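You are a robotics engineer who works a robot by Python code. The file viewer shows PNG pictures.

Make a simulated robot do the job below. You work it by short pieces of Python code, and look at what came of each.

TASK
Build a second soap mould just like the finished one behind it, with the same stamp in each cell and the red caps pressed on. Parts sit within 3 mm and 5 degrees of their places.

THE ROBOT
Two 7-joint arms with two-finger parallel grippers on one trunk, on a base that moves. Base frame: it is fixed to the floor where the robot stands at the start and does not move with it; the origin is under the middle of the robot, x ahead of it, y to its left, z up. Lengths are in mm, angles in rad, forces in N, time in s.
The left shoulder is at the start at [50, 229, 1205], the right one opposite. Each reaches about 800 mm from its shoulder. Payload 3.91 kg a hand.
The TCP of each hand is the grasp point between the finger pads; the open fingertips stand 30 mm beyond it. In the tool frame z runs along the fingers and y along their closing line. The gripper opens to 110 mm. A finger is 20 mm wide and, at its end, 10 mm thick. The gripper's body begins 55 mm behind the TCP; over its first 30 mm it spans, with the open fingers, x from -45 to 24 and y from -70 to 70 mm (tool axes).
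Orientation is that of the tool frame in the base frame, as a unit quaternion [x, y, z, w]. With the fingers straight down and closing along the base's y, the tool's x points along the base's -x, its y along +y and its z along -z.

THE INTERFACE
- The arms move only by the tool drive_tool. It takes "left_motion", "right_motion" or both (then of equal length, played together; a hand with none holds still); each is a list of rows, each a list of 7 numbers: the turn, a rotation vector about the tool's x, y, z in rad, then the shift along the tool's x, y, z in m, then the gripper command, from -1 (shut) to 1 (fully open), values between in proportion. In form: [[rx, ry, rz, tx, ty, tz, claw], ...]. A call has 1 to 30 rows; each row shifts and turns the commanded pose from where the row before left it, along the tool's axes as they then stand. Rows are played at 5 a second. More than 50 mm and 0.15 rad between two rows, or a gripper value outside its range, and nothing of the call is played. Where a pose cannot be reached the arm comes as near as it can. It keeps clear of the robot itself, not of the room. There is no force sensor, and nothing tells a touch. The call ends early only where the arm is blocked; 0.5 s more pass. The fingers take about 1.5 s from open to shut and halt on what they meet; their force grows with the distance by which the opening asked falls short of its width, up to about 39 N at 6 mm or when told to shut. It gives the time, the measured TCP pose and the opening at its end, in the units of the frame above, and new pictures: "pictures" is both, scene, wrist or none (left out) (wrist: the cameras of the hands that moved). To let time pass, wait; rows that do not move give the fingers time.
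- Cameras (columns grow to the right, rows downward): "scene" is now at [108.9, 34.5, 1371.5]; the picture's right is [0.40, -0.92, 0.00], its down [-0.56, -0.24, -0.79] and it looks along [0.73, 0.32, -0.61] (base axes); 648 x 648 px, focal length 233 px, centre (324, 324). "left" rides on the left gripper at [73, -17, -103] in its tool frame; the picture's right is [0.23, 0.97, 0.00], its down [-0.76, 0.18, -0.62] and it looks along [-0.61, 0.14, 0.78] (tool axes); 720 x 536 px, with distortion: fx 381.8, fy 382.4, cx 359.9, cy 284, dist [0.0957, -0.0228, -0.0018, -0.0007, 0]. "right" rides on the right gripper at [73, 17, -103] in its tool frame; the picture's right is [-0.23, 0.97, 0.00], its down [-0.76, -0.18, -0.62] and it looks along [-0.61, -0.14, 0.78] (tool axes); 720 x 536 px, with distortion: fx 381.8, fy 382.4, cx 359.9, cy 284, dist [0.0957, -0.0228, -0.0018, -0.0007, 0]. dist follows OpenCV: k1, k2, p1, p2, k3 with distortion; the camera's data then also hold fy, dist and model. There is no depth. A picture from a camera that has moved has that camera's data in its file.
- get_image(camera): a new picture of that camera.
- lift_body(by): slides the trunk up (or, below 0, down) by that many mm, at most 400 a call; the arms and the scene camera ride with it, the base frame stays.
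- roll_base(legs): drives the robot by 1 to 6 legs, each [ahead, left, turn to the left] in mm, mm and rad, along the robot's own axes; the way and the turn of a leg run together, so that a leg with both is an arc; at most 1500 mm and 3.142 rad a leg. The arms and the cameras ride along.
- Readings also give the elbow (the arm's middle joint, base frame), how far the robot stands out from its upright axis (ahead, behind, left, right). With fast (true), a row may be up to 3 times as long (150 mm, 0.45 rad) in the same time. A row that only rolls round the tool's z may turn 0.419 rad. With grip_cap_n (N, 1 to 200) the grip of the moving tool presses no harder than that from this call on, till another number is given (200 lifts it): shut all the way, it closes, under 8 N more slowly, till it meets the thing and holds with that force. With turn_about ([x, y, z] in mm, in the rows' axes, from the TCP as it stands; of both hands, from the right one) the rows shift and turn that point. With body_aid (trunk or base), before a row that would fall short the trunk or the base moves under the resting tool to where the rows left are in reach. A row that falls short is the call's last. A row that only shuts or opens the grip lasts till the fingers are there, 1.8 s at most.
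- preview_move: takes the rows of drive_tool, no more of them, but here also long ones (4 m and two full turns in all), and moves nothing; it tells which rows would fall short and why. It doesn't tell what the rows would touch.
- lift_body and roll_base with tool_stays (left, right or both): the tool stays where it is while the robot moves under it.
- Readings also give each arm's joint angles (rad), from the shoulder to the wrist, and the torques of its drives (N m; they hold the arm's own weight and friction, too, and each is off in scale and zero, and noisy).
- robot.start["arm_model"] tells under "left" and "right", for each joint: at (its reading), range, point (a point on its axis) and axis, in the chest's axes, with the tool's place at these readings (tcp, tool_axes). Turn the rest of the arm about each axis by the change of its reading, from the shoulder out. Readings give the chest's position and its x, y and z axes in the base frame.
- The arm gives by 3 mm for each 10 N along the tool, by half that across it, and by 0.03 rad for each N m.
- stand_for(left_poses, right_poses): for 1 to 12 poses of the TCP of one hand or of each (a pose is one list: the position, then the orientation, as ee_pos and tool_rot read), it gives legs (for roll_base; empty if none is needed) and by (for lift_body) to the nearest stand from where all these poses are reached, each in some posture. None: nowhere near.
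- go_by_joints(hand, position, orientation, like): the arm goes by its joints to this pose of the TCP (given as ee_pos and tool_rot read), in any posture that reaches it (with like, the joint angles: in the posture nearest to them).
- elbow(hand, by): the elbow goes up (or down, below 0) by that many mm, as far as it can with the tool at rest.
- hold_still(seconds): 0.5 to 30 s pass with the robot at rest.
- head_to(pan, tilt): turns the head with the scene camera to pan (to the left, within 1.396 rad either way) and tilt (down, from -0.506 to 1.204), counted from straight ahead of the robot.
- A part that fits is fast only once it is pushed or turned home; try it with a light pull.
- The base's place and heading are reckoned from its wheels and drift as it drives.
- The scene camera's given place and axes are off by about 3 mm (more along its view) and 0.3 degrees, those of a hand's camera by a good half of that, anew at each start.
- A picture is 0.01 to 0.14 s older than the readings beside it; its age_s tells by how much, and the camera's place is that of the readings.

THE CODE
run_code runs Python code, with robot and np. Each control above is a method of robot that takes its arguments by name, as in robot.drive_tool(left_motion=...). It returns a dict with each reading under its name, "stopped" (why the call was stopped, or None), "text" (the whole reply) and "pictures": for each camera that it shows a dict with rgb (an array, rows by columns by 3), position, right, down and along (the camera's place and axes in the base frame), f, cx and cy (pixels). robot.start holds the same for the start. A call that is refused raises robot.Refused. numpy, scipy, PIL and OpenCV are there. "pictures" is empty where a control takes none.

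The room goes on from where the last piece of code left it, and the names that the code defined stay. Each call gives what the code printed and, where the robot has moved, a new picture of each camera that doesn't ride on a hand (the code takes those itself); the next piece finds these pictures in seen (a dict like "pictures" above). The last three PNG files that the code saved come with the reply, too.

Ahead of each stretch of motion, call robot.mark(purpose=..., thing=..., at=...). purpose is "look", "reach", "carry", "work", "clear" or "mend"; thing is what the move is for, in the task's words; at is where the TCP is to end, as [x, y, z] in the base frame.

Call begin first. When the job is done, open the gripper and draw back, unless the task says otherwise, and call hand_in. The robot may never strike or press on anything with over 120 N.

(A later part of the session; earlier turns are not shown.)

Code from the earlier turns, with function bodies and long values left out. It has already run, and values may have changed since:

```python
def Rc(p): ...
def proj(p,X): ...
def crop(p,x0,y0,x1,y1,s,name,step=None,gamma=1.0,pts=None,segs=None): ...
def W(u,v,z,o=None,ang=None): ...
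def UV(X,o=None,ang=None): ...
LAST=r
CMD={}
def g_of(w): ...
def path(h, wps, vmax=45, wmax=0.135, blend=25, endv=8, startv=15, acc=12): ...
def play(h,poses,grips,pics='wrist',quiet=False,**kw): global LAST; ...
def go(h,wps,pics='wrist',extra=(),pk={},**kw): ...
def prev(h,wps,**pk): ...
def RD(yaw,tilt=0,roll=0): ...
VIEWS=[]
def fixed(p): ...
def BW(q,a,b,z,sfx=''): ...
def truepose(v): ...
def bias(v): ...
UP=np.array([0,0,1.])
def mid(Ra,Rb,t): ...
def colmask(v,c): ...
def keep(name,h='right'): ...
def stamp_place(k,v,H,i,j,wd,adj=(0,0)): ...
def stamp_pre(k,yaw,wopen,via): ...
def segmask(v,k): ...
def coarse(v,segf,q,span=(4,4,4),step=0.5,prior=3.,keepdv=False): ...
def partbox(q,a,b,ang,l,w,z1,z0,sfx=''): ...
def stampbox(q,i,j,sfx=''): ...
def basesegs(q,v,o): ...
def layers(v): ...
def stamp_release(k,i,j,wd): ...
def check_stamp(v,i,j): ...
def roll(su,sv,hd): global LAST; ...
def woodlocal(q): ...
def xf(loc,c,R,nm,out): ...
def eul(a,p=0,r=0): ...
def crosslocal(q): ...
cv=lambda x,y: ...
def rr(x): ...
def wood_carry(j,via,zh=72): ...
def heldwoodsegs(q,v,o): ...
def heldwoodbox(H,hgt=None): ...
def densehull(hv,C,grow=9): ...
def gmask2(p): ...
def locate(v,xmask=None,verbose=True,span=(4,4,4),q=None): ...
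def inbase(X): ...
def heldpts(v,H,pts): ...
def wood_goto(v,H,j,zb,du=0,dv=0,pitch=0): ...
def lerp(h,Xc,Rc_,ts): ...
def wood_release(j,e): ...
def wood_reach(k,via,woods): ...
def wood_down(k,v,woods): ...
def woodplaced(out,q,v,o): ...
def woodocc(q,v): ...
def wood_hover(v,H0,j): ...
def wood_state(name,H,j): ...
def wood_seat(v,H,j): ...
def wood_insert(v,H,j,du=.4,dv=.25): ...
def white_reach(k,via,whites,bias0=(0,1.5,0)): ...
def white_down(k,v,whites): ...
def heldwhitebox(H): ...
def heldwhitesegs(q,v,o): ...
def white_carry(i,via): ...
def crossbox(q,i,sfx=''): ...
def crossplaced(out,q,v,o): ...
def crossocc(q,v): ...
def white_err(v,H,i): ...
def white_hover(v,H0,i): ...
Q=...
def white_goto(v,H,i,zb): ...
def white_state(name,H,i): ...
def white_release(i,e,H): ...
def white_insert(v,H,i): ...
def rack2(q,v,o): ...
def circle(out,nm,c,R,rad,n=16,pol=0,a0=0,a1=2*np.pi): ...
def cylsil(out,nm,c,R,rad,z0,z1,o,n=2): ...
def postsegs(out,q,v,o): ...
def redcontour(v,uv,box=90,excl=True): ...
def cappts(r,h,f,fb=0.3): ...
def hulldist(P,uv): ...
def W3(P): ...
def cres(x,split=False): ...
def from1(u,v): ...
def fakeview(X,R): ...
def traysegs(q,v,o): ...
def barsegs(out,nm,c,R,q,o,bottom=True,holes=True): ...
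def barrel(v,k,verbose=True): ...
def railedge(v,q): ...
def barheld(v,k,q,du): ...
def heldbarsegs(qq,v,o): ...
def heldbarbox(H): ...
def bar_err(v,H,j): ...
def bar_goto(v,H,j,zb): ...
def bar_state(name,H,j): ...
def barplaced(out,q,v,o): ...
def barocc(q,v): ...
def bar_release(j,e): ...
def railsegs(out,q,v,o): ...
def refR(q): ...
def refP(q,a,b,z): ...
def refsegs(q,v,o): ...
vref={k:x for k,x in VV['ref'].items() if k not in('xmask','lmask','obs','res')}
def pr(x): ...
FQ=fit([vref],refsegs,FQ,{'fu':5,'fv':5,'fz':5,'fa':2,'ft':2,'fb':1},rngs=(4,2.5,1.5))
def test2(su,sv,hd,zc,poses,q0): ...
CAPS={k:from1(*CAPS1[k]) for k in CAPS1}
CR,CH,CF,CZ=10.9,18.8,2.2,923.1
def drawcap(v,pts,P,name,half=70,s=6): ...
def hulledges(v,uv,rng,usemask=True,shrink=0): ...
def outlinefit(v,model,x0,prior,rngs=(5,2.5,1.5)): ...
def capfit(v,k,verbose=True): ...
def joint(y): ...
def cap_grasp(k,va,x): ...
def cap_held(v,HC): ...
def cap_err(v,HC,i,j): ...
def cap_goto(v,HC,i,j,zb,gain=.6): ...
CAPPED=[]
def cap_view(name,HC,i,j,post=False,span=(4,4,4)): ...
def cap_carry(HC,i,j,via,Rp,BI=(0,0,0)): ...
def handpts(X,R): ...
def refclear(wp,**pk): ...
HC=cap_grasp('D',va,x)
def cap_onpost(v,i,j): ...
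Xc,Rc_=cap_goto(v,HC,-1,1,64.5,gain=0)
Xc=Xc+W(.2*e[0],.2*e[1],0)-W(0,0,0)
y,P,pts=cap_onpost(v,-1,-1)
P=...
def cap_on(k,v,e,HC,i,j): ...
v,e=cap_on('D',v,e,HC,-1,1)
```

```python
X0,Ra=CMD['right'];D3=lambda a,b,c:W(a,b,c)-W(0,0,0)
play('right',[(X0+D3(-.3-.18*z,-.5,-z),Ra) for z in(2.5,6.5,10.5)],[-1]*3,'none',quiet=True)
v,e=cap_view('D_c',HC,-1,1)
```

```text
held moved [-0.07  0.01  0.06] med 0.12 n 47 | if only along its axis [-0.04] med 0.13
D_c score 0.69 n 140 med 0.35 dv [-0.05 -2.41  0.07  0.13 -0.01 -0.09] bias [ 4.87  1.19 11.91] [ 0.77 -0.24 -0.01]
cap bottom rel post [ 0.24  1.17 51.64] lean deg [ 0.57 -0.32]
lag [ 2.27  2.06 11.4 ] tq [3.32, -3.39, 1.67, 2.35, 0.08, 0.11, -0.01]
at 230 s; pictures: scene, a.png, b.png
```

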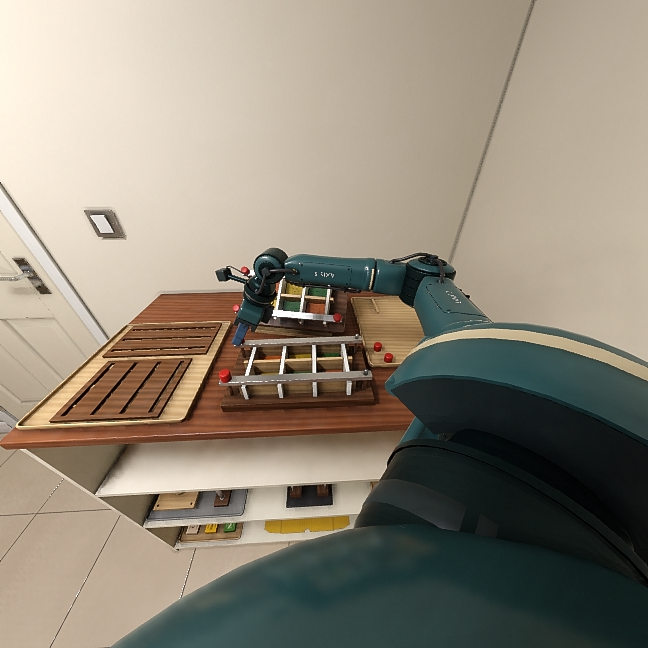

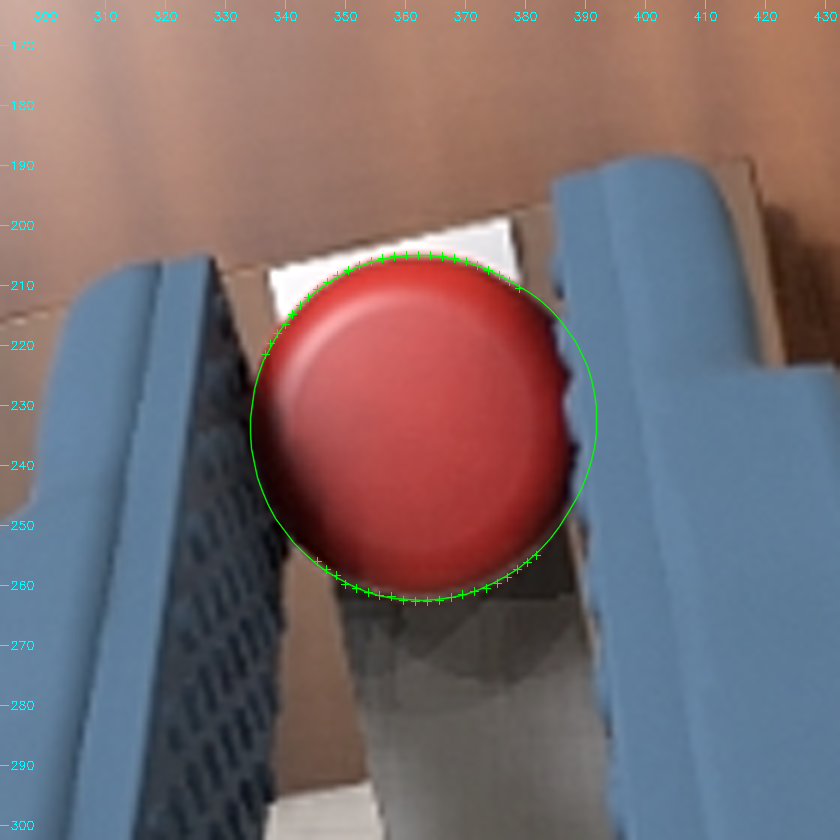

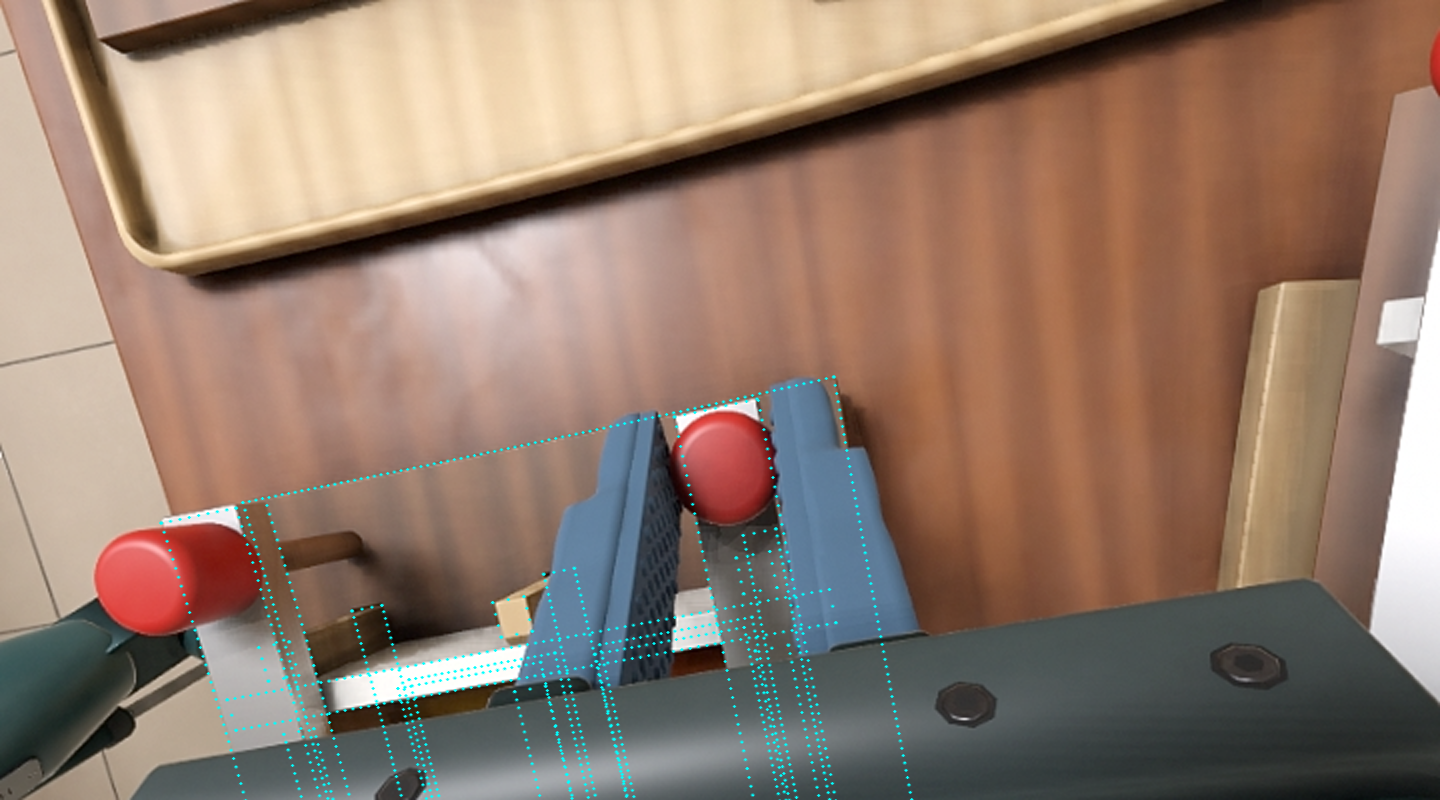

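```python
X0,Ra=CMD['right']
play('right',[(X0+D3(.17*z,.1*z,z),Ra) for z in(6,9.5,12,14)],[-1]*4,'none',grip_cap_n=2)
v,e=cap_view('D_pull',HC,-1,1)
```

```text
t=230.8 rows=4 uvz [-143.41   58.11 1031.7 ] err uvz [-0.98  0.29 -1.2 ] rot err deg [-0.25  0.18  0.19] w 21.9 q [ 1.39  1.07 -1.36  1.69 -1.56  1.12 -0.18] elbow [ 244.   -9. 1178.] chest z 1203.6
held moved [0.94 0.49 0.24] med 0.22 n 39 | if only along its axis [5.97] med 0.30
D_pull score 0.64 n 138 med 0.35 dv [-0.25 -1.95 -0.43  0.17 -0.07  0.02] bias [ 0.97 -0.42 -1.53] [-0.04  0.11  0.23]
cap bottom rel post [-0.8   0.62 52.07] lean deg [-0.17  0.16]
lag [-0.98  0.29 -1.2 ] tq [13.62, -0.25, 8.57, 0.32, -0.16, -0.8, 0.02]
at 231 s; pictures: scene, a.png, b.png
```

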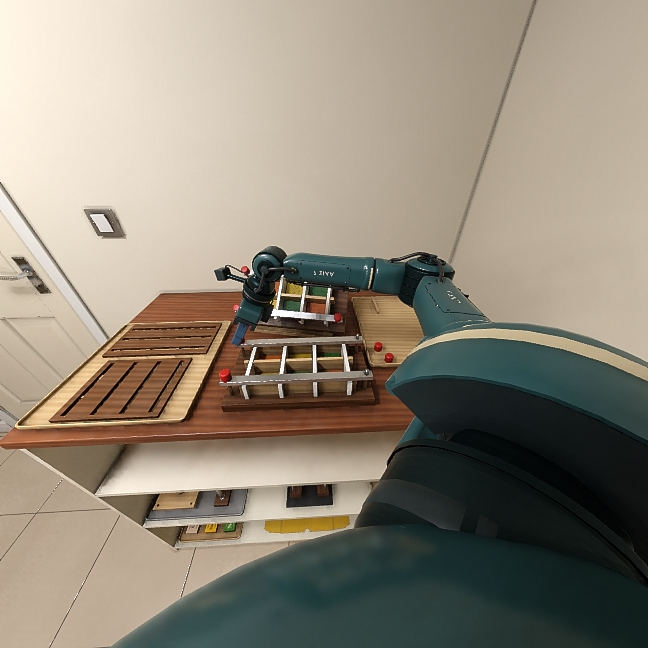

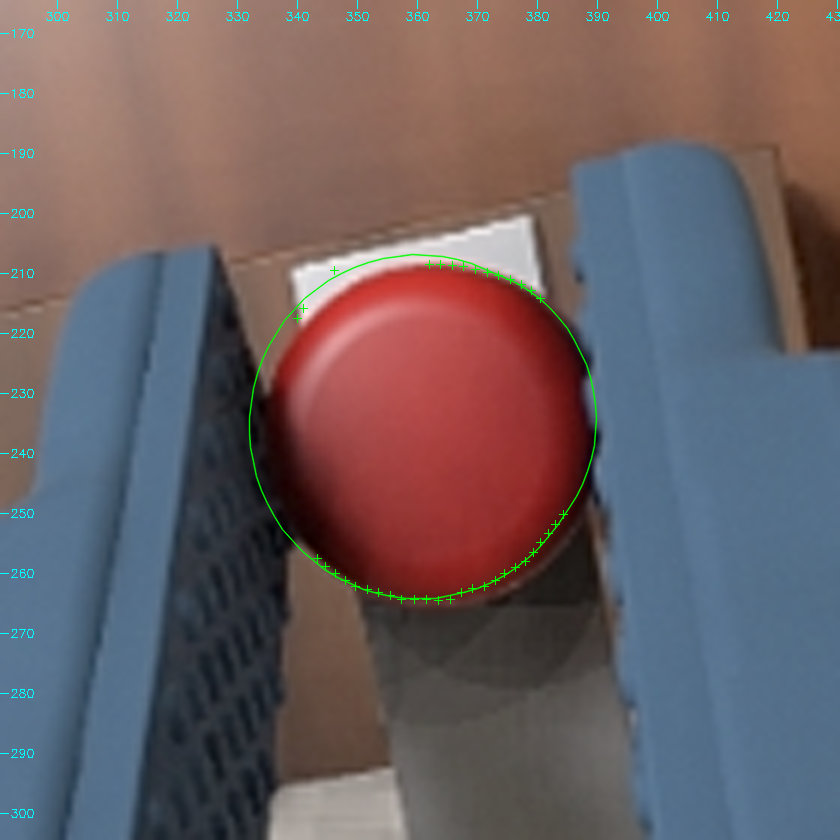

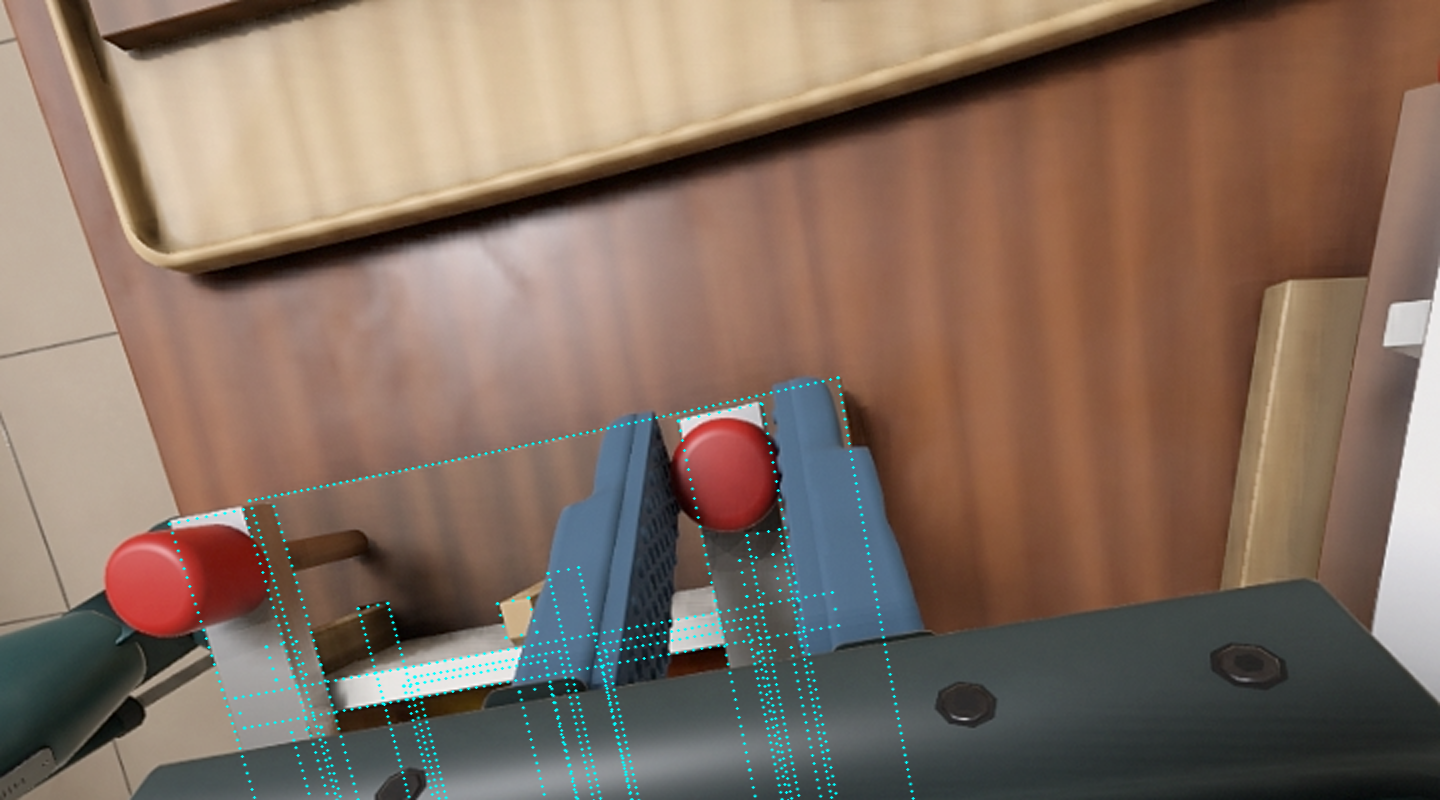

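```python
def cap_release(k,i,j):
    X0,Ra=CMD['right'];CAPPED.append((i,j))
    robot.mark(purpose='clear',thing='red cap',at=(X0+40*UP).tolist())
    play('right',[(X0-1.0*UP,Ra)]*2,[g_of(33)]*2,'none',quiet=True,grip_cap_n=200)
    vr=keep(k+'_rel');crop(vr,260,130,460,310,5,'c.png',gamma=.8);print('width',LAST['right_width']);return vr
vr=cap_release('D',-1,1)
X0,Ra=CMD['right'];Rg=RD(-60);Xg=W(CAPS['A'][0]-1,CAPS['A'][1]+.5,960)
wp=[(X0+42*UP,Ra,None),(W(40,45,1070),mid(Ra,Rg,.5),None),(W(185,68,1064),Rg,None),(Xg+72*UP,Rg,None),(Xg+28*UP,Rg,None,22)]
cl=refclear(wp+[(Xg,Rg,None)],blend=30);print(cl);assert cl.min()>22
ps,_=path('right',wp,blend=30,endv=8,startv=10);print([UV(p[0]).round(0).tolist() for p in ps])
robot.mark(purpose='reach',thing='red cap',at=Xg.tolist())
go('right',wp,pics='none',pk=dict(blend=30,endv=8,startv=10))
v=keep('A_pre');v['dv']=np.zeros(6);x,P=capfit(v,'A');drawcap(v,W3(cappts(CR,CH,CF)+x),P,'a.png');crop(v,0,0,720,400,2,'b.png',step=100)
```

```text
width 32.8
[64. 81. 77. 71. 65. 57. 45. 33. 45. 65. 66. 59. 48. 39. 36.]
[[-142.0, 58.0, 1047.0], [-138.0, 57.0, 1068.0], [-107.0, 55.0, 1073.0], [-64.0, 52.0, 1072.0], [-22.0, 49.0, 1071.0], [21.0, 47.0, 1070.0], [63.0, 49.0, 1069.0], [106.0, 55.0, 1067.0], [148.0, 62.0, 1066.0], [185.0, 71.0, 1059.0], [205.0, 85.0, 1040.0], [211.0, 91.0, 1021.0], [212.0, 92.0, 1001.0], [212.0, 92.0, 988.0]]
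t=234.7 rows=14 uvz [210.88  93.73 990.1 ] err uvz [-1.45  2.13  2.1 ] rot err deg [ 0.15  0.05 -0.03] w 32.8 q [ 1.27  1.78 -1.4   1.82 -1.54  1.43 -1.24] elbow [ 424. -119. 1220.] chest z 1203.7
A 90 [212.29  92.7  923.07] med 0.11 free z [212.57  92.78 922.39] 0.15 was [213.33  91.1 ] TCP-cap [-0.64  1.1  66.76]
at 235 s; pictures: scene, c.png, a.png, b.png
```

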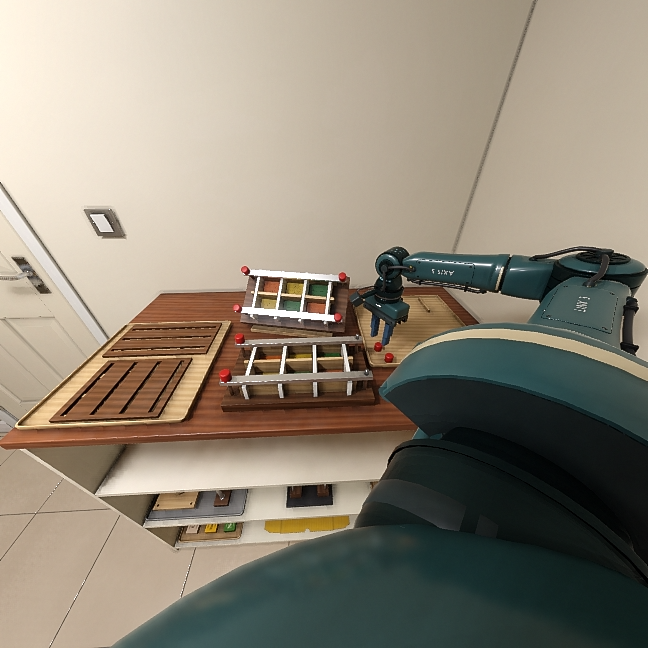

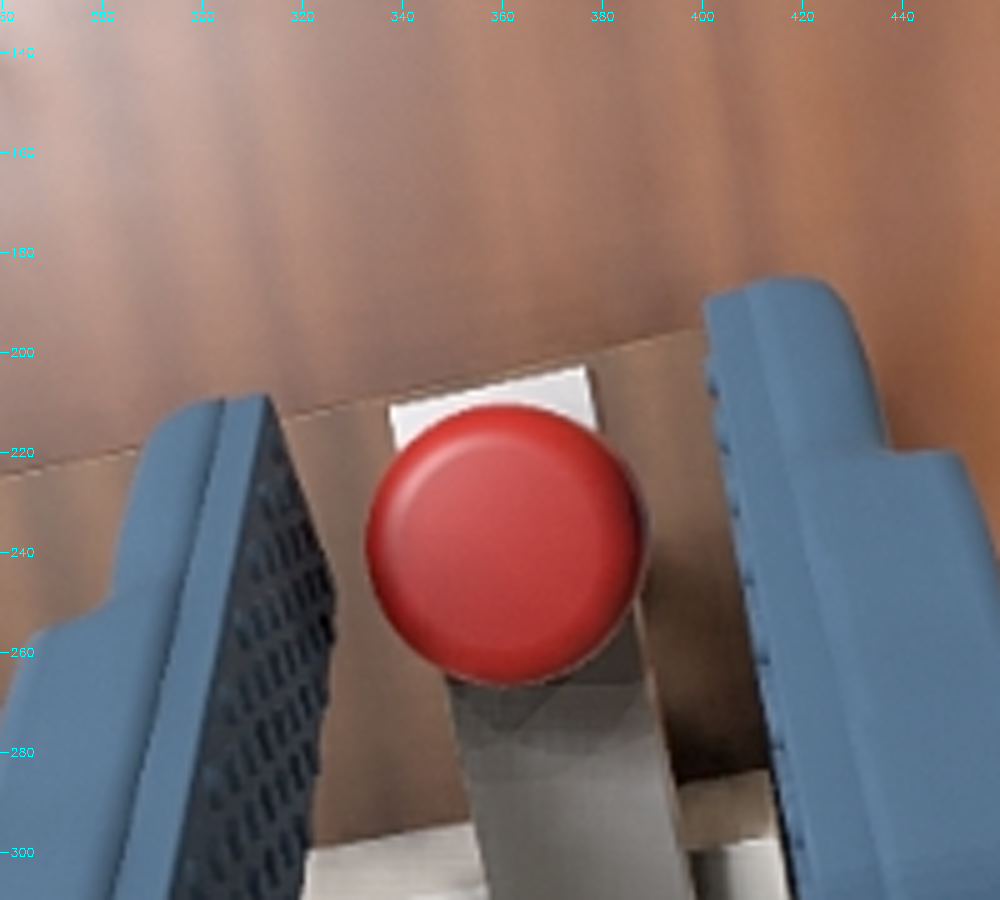

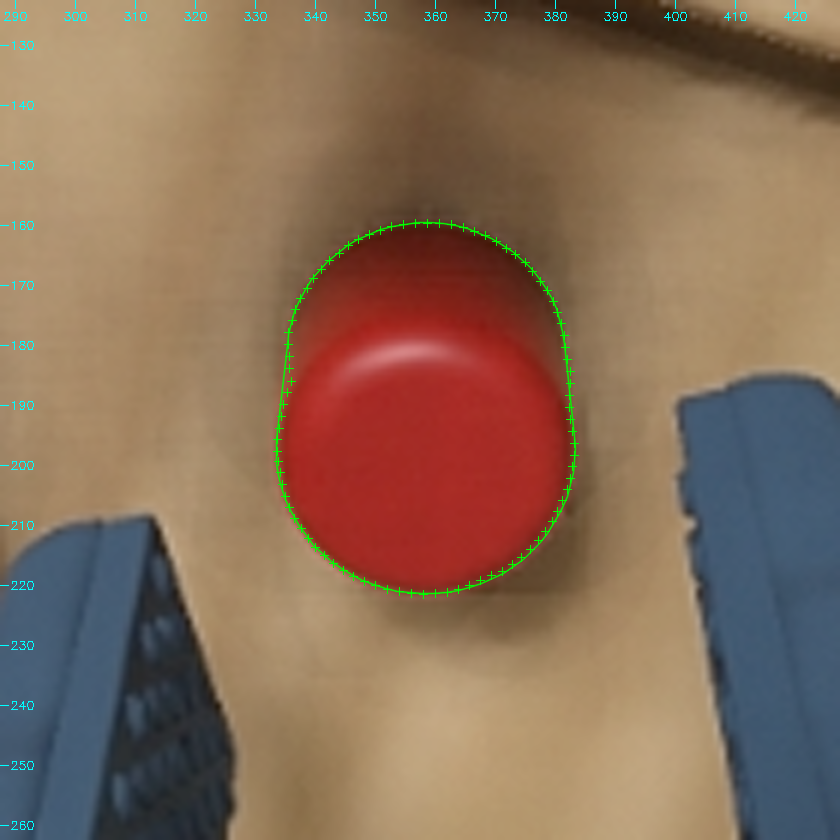

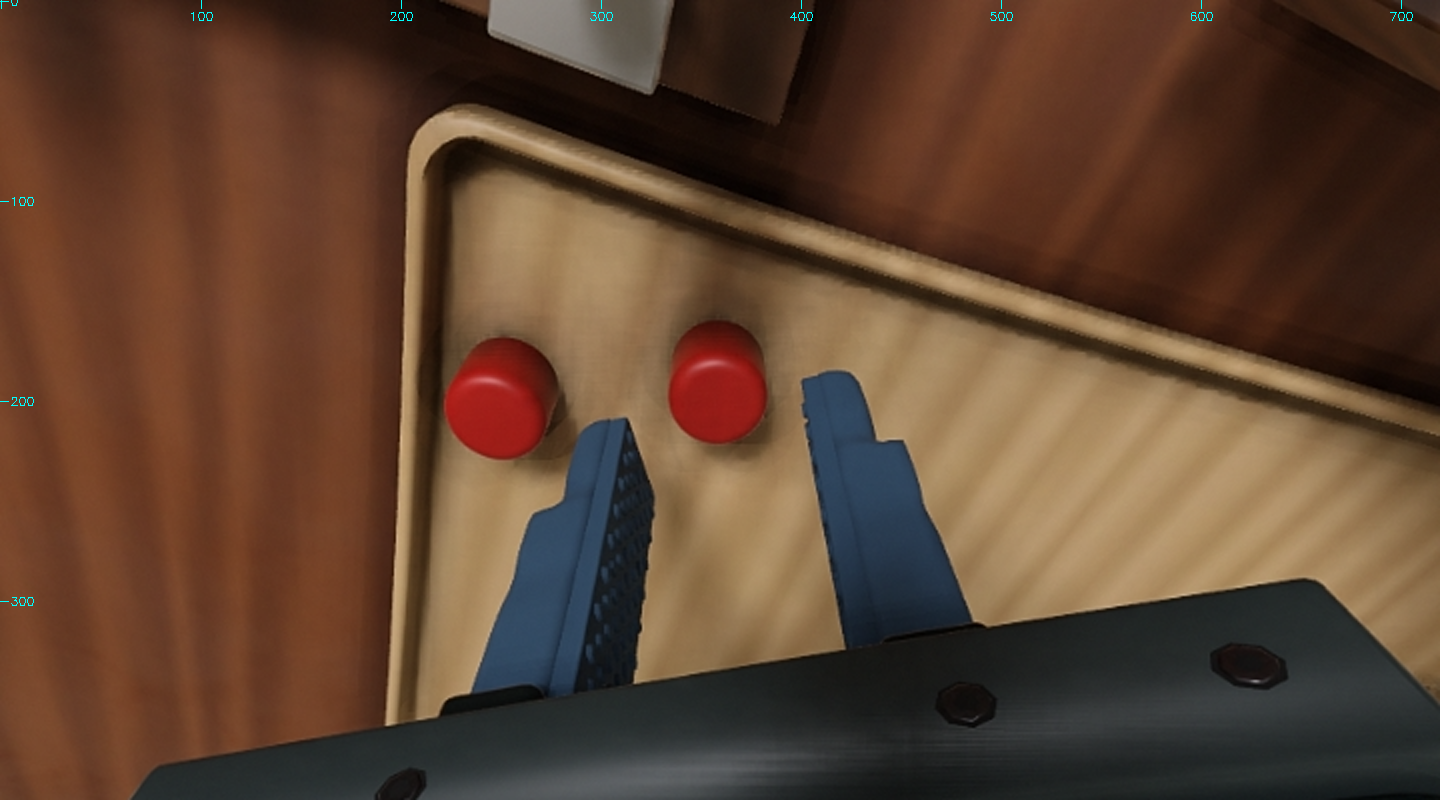

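```python
CAPS['A']=x[:2];CAPS['B']=capfit(v,'B')[0][:2];dX,dR=bias(v);Xg=W(*CAPS['A'],959.8)-dX*[.7,.7,.4]
go('right',[(Xg+14*UP,Rg,None,14),(Xg,Rg,None,10)],pics='none',pk=dict(blend=5,endv=5,startv=8))
va=keep('A_at');va['dv']=np.zeros(6);x,P=capfit(va,'A');rel=UV(truepose(va)[0])-x
assert abs(rel[0])<2.6 and abs(rel[1])<2.6 and rel[2]<39.5
HC=cap_grasp('A',va,x)
X0,Ra=CMD['right'];Rp=RD(-60);Xp=BW(Q,147.2,-60,50)-(Rp*RD(0).inv()).apply(W(*HC['c'])-W(0,0,0))
wp=[(X0+62*UP,Ra,None),(W(200,10,1066),Rp,None),(Xp+42*UP+D3(12,14,0),Rp,None),(Xp+19*UP,Rp,None,16)]
prev('right',wp+[(Xp-10*UP,Rp,None)],blend=30);print(UV(Xp));ps,_=path('right',wp,blend=30,endv=5,startv=8);print([UV(p[0]).round(0).tolist() for p in ps])
```

```text
B 92 [230.58  47.22 923.11] med 0.12 free z [230.42  47.27 923.42] 0.10 was [231.73  45.68] TCP-cap [-18.93  46.57  66.72]
t=235.7 rows=3 uvz [213.02  92.57 959.  ] err uvz [ 0.26  1.41 -0.07] rot err deg [ 0.25  0.26 -0.03] w 32.8 q [ 1.22  1.76 -1.46  1.81 -1.56  1.33 -1.24] elbow [ 420. -115. 1218.] chest z 1203.7
A 105 [213.5   92.78 923.04] med 0.19 free z [213.88  92.88 922.32] 0.18 was [212.29  92.7 ] TCP-cap [ 0.7   0.03 36.29]
t=236.5 rows=1 uvz [214.39  92.86 959.  ] err uvz [ 1.62  1.7  -0.07] rot err deg [ 0.25  0.26 -0.03] w 21.0 q [ 1.22  1.76 -1.46  1.81 -1.56  1.33 -1.24] elbow [ 420. -115. 1218.] chest z 1203.7
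held [ -0.02  -0.65 -36.33] before closing [ -0.32  -0.45 -36.29] n 52 med 0.23
11 every row is in reach
[ 145.27  -61.47 1028.73]
[[213.0, 91.0, 972.0], [213.0, 91.0, 994.0], [211.0, 82.0, 1022.0], [206.0, 50.0, 1044.0], [198.0, 14.0, 1062.0], [181.0, -16.0, 1068.0], [165.0, -38.0, 1070.0], [156.0, -49.0, 1065.0], [149.0, -57.0, 1055.0], [145.0, -61.0, 1048.0]]
at 237 s; pictures: scene, a.png
```

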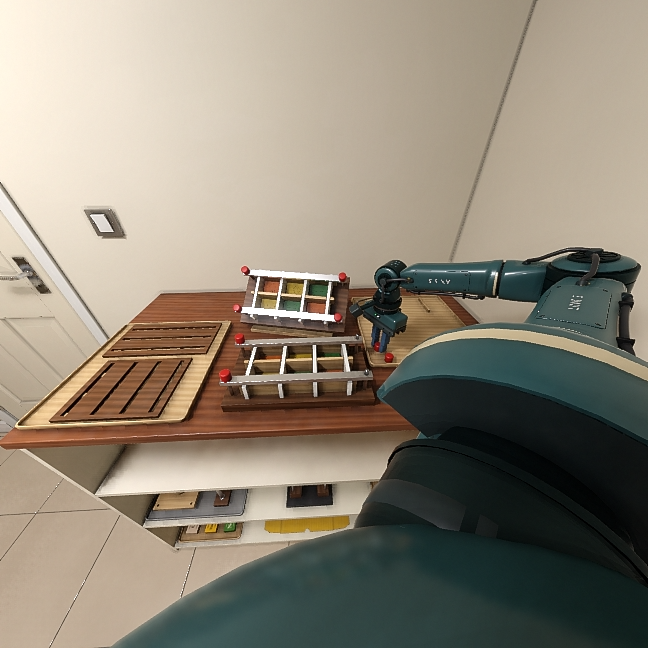

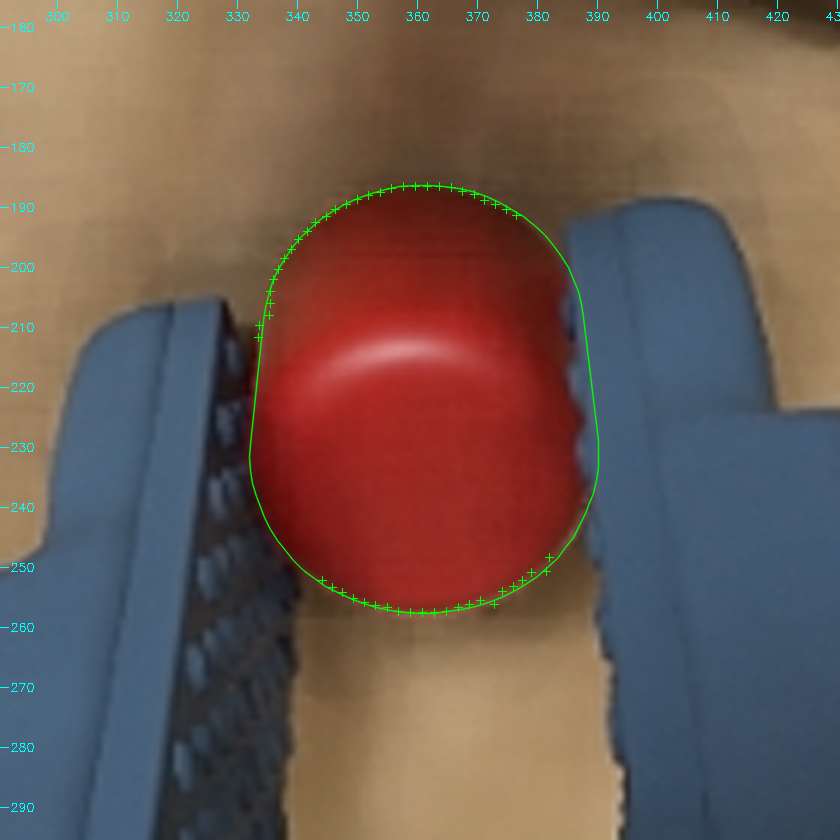

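```python
robot.mark(purpose='carry',thing='red cap',at=Xp.tolist())
go('right',wp,pics='none',pk=dict(blend=30,endv=5,startv=8))
v,e=cap_view('A_hov',HC,1,-1)
```

```text
t=238.9 rows=10 uvz [ 143.47  -62.17 1048.6 ] err uvz [-1.79 -0.71  0.87] rot err deg [ 0.2   0.16 -0.03] w 21.0 q [ 1.38  1.84 -1.26  2.42 -1.44  1.61 -0.7 ] elbow [ 437. -137. 1222.] chest z 1205.6
held moved [ 0.16  0.06 -0.18] med 0.22 n 52 | if only along its axis [-0.11] med 0.28
A_hov score 0.85 n 543 med 0.29 dv [ 0.21 -1.53 -1.63 -0.05  0.19 -0.09] bias [ 0.34 -0.55 -0.05] [ 0.12  0.33 -0.13]
cap bottom rel post [ 0.22 -0.74 68.96] lean deg [-0.06  0.17]
lag [-1.79 -0.71  0.87] tq [2.08, 0.04, 4.82, 0.44, 0.15, 0.25, -0.09]
at 239 s; pictures: scene, a.png, b.png
```

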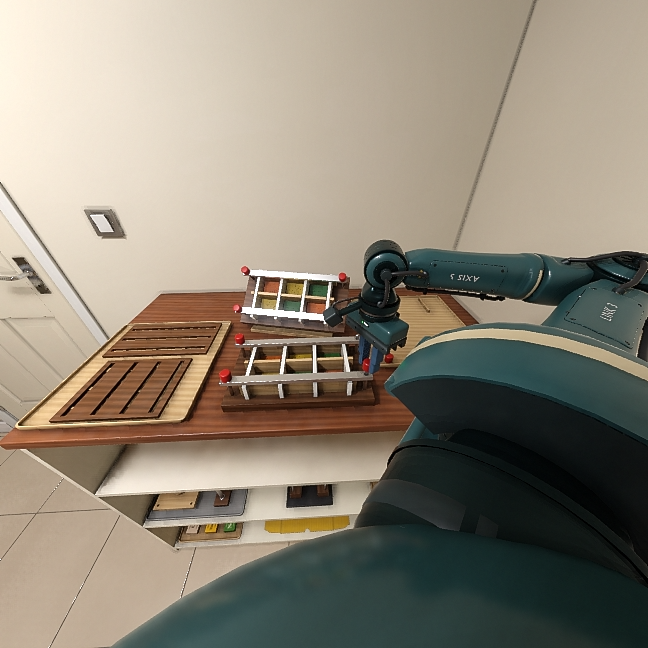

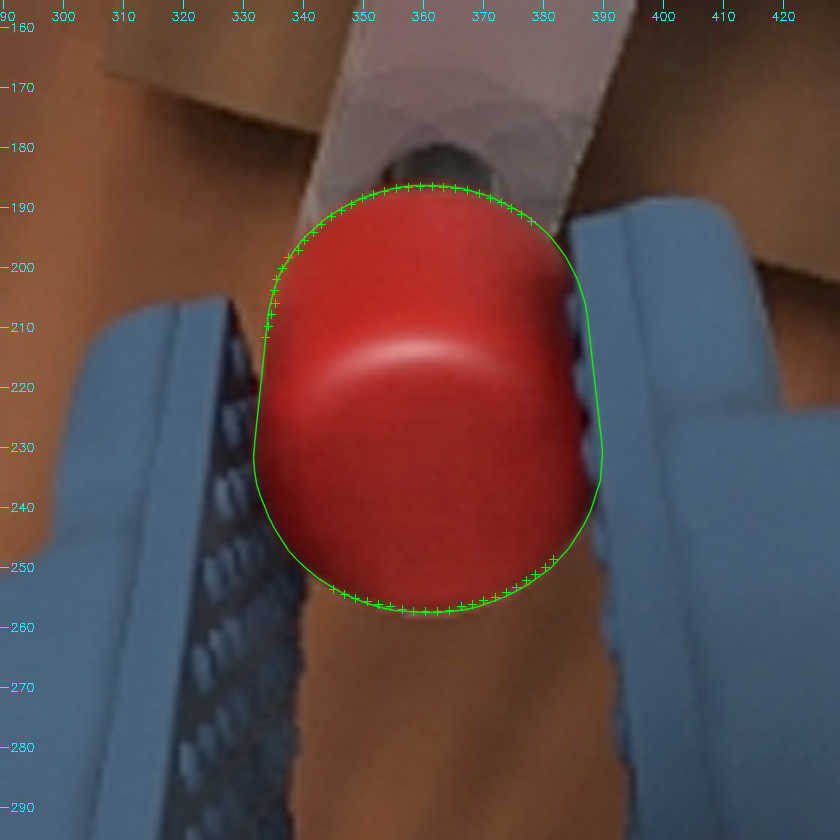

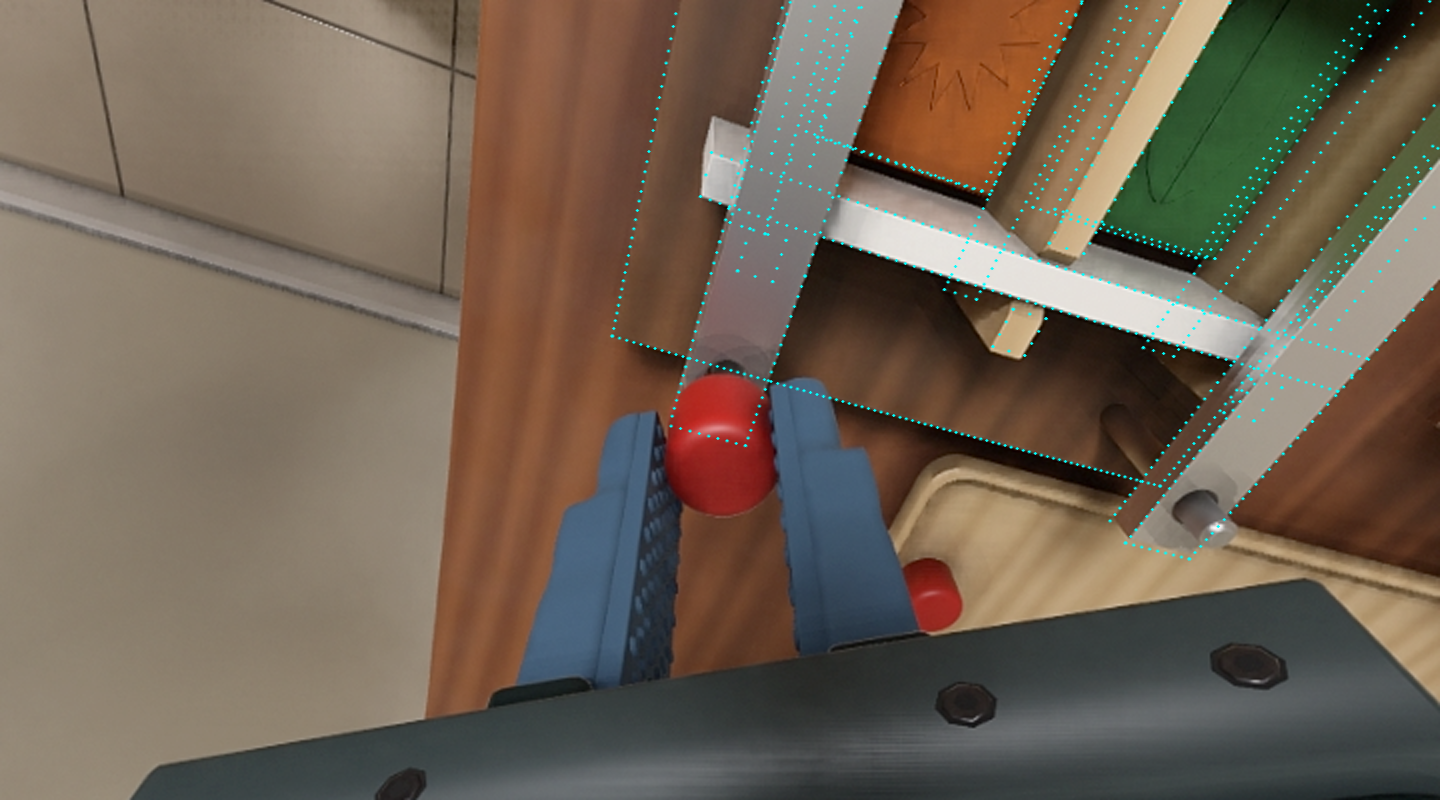

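```python
def cap_on(k,v,e,HC,i,j):
    Xc,Rc_=cap_goto(v,HC,i,j,53.5,gain=0);Xc=Xc+D3(.25*e[0],.25*e[1],0);h=CMD['right'][0][2]-Xc[2]
    robot.mark(purpose='work',thing='red cap',at=(Xc-2.5*UP).tolist())
    play('right',[(Xc+z*UP,Rc_) for z in([(h+10)/2] if h>14 else [])+[10,7,3.5,0]],[-1]*(5 if h>14 else 4),'none',quiet=True)
    return cap_view(k+'_b',HC,i,j)
v,e=cap_on('A',v,e,HC,1,-1)
```

```text
corr [ -0.22   0.74 -15.46] [-0.  0.  0.]
held moved [0.21 0.08 0.05] med 0.15 n 52 | if only along its axis [0.3] med 0.24
A_b score 0.85 n 502 med 0.30 dv [-1.03 -0.54 -1.64  0.11  0.12 -0.08] bias [-0.02 -0.29  0.3 ] [ 0.18  0.24 -0.18]
cap bottom rel post [-0.32  0.13 53.85] lean deg [-0.01  0.08]
lag [-0.3   0.05  2.22] tq [1.26, -0.68, 4.23, 0.66, 0.32, 0.21, 0.1]
at 240 s; pictures: scene, a.png, b.png
```

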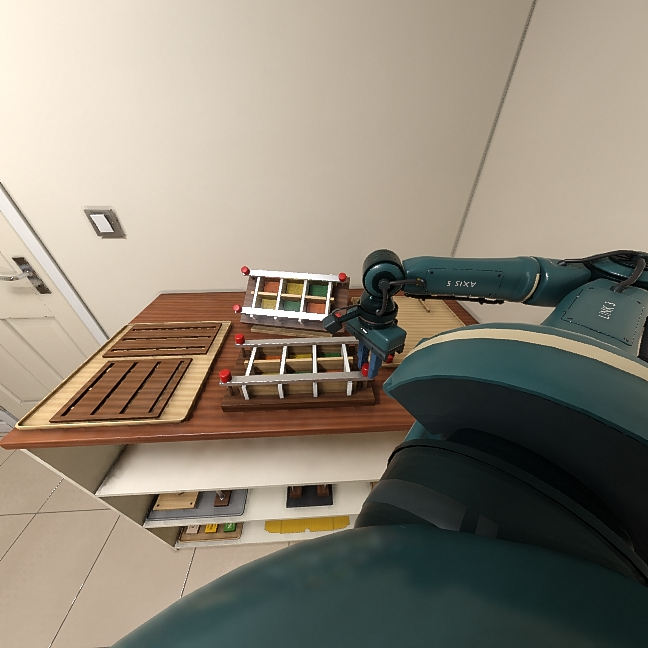

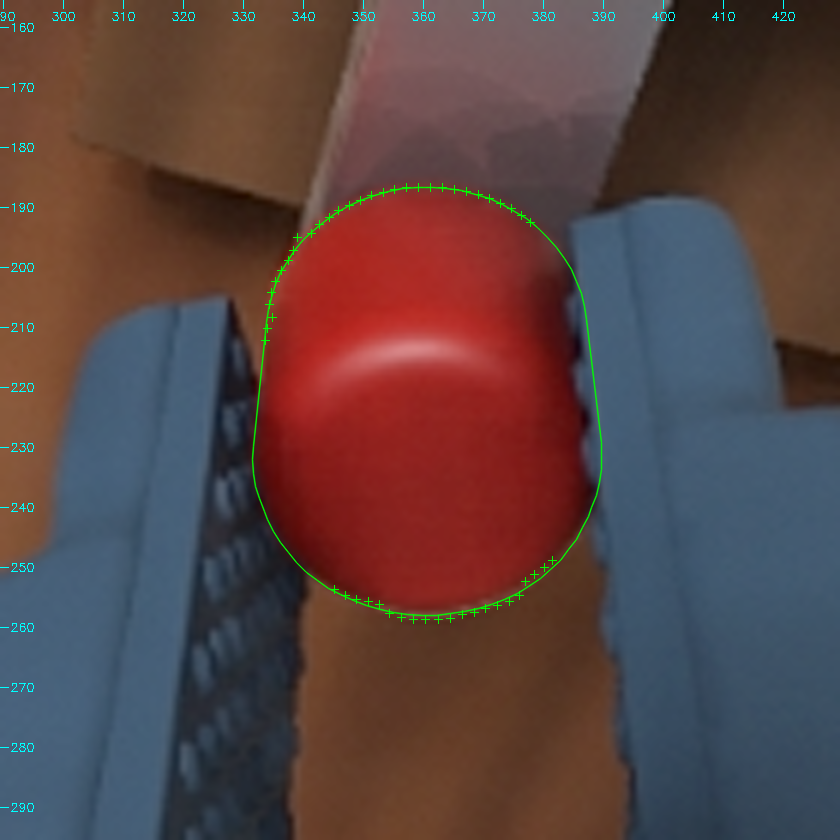

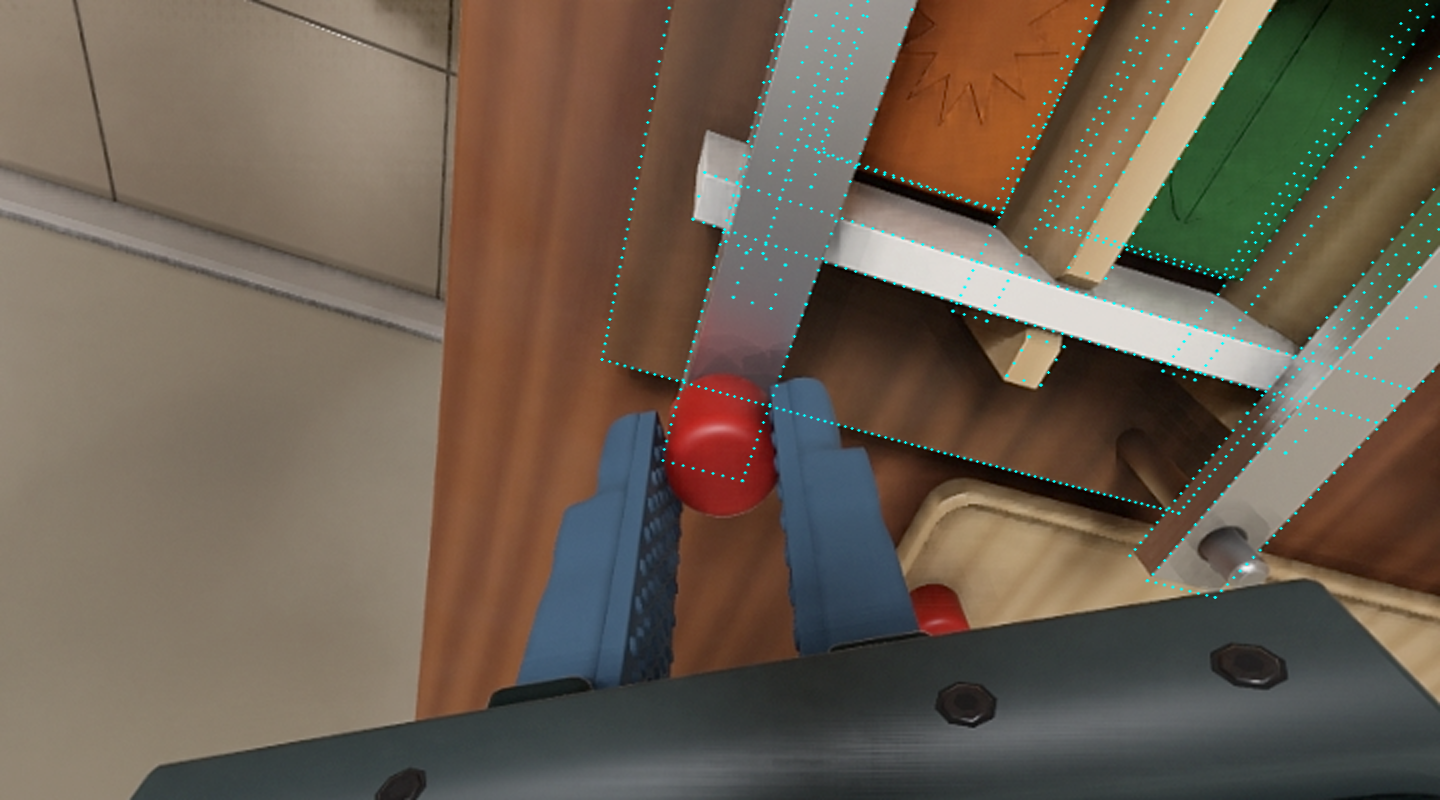

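```python
def cap_press(k,e,HC,i,j):
    X0,Ra=CMD['right'];d=e[2]-51+10
    play('right',[(X0-z*d*UP,Ra) for z in(.25,.62,1)],[-1]*3,'none',quiet=True)
    v,e=cap_view(k+'_c',HC,i,j);assert e[2]<52.2
    X0,Ra=CMD['right']
    play('right',[(X0+z*UP,Ra) for z in(6,9.5,12,14)],[-1]*4,'none',grip_cap_n=2)
    return cap_view(k+'_pull',HC,i,j)
v,e=cap_press('A',e,HC,1,-1)
```

```text
held moved [ 0.33  0.35 -0.07] med 0.16 n 55 | if only along its axis [0.88] med 0.28
A_c score 0.86 n 482 med 0.29 dv [-0.65 -1.47 -1.07  0.09  0.13 -0.01] bias [ 0.07 -0.26  9.52] [ 0.36  0.07 -0.21]
cap bottom rel post [-0.33  0.3  50.22] lean deg [ 0.14 -0.13]
lag [-1.17  0.29  9.57] tq [-2.88, -1.93, -0.65, 0.83, -0.46, -0.43, -0.05]
t=242.4 rows=4 uvz [ 144.22  -60.67 1033.1 ] err uvz [-0.88  0.24 -0.33] rot err deg [ 0.46 -0.09 -0.18] w 21.8 q [ 1.42  1.85 -1.38  2.42 -1.51  1.56 -0.71] elbow [ 439. -136. 1220.] chest z 1207.6
held moved [0.51 0.69 0.14] med 0.17 n 53 | if only along its axis [1.94] med 0.36
A_pull score 0.87 n 500 med 0.29 dv [-0.17 -1.18 -1.42  0.12  0.17 -0.07] bias [ 1.2   0.24 -1.53] [ 0.58  0.03 -0.24]
cap bottom rel post [ 0.67  0.84 53.18] lean deg [ 0.35 -0.2 ]
lag [-0.88  0.24 -0.33] tq [1.17, 0.04, 5.04, 0.68, 0.15, 0.56, 0.02]
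at 242 s; pictures: scene, a.png, b.png
```

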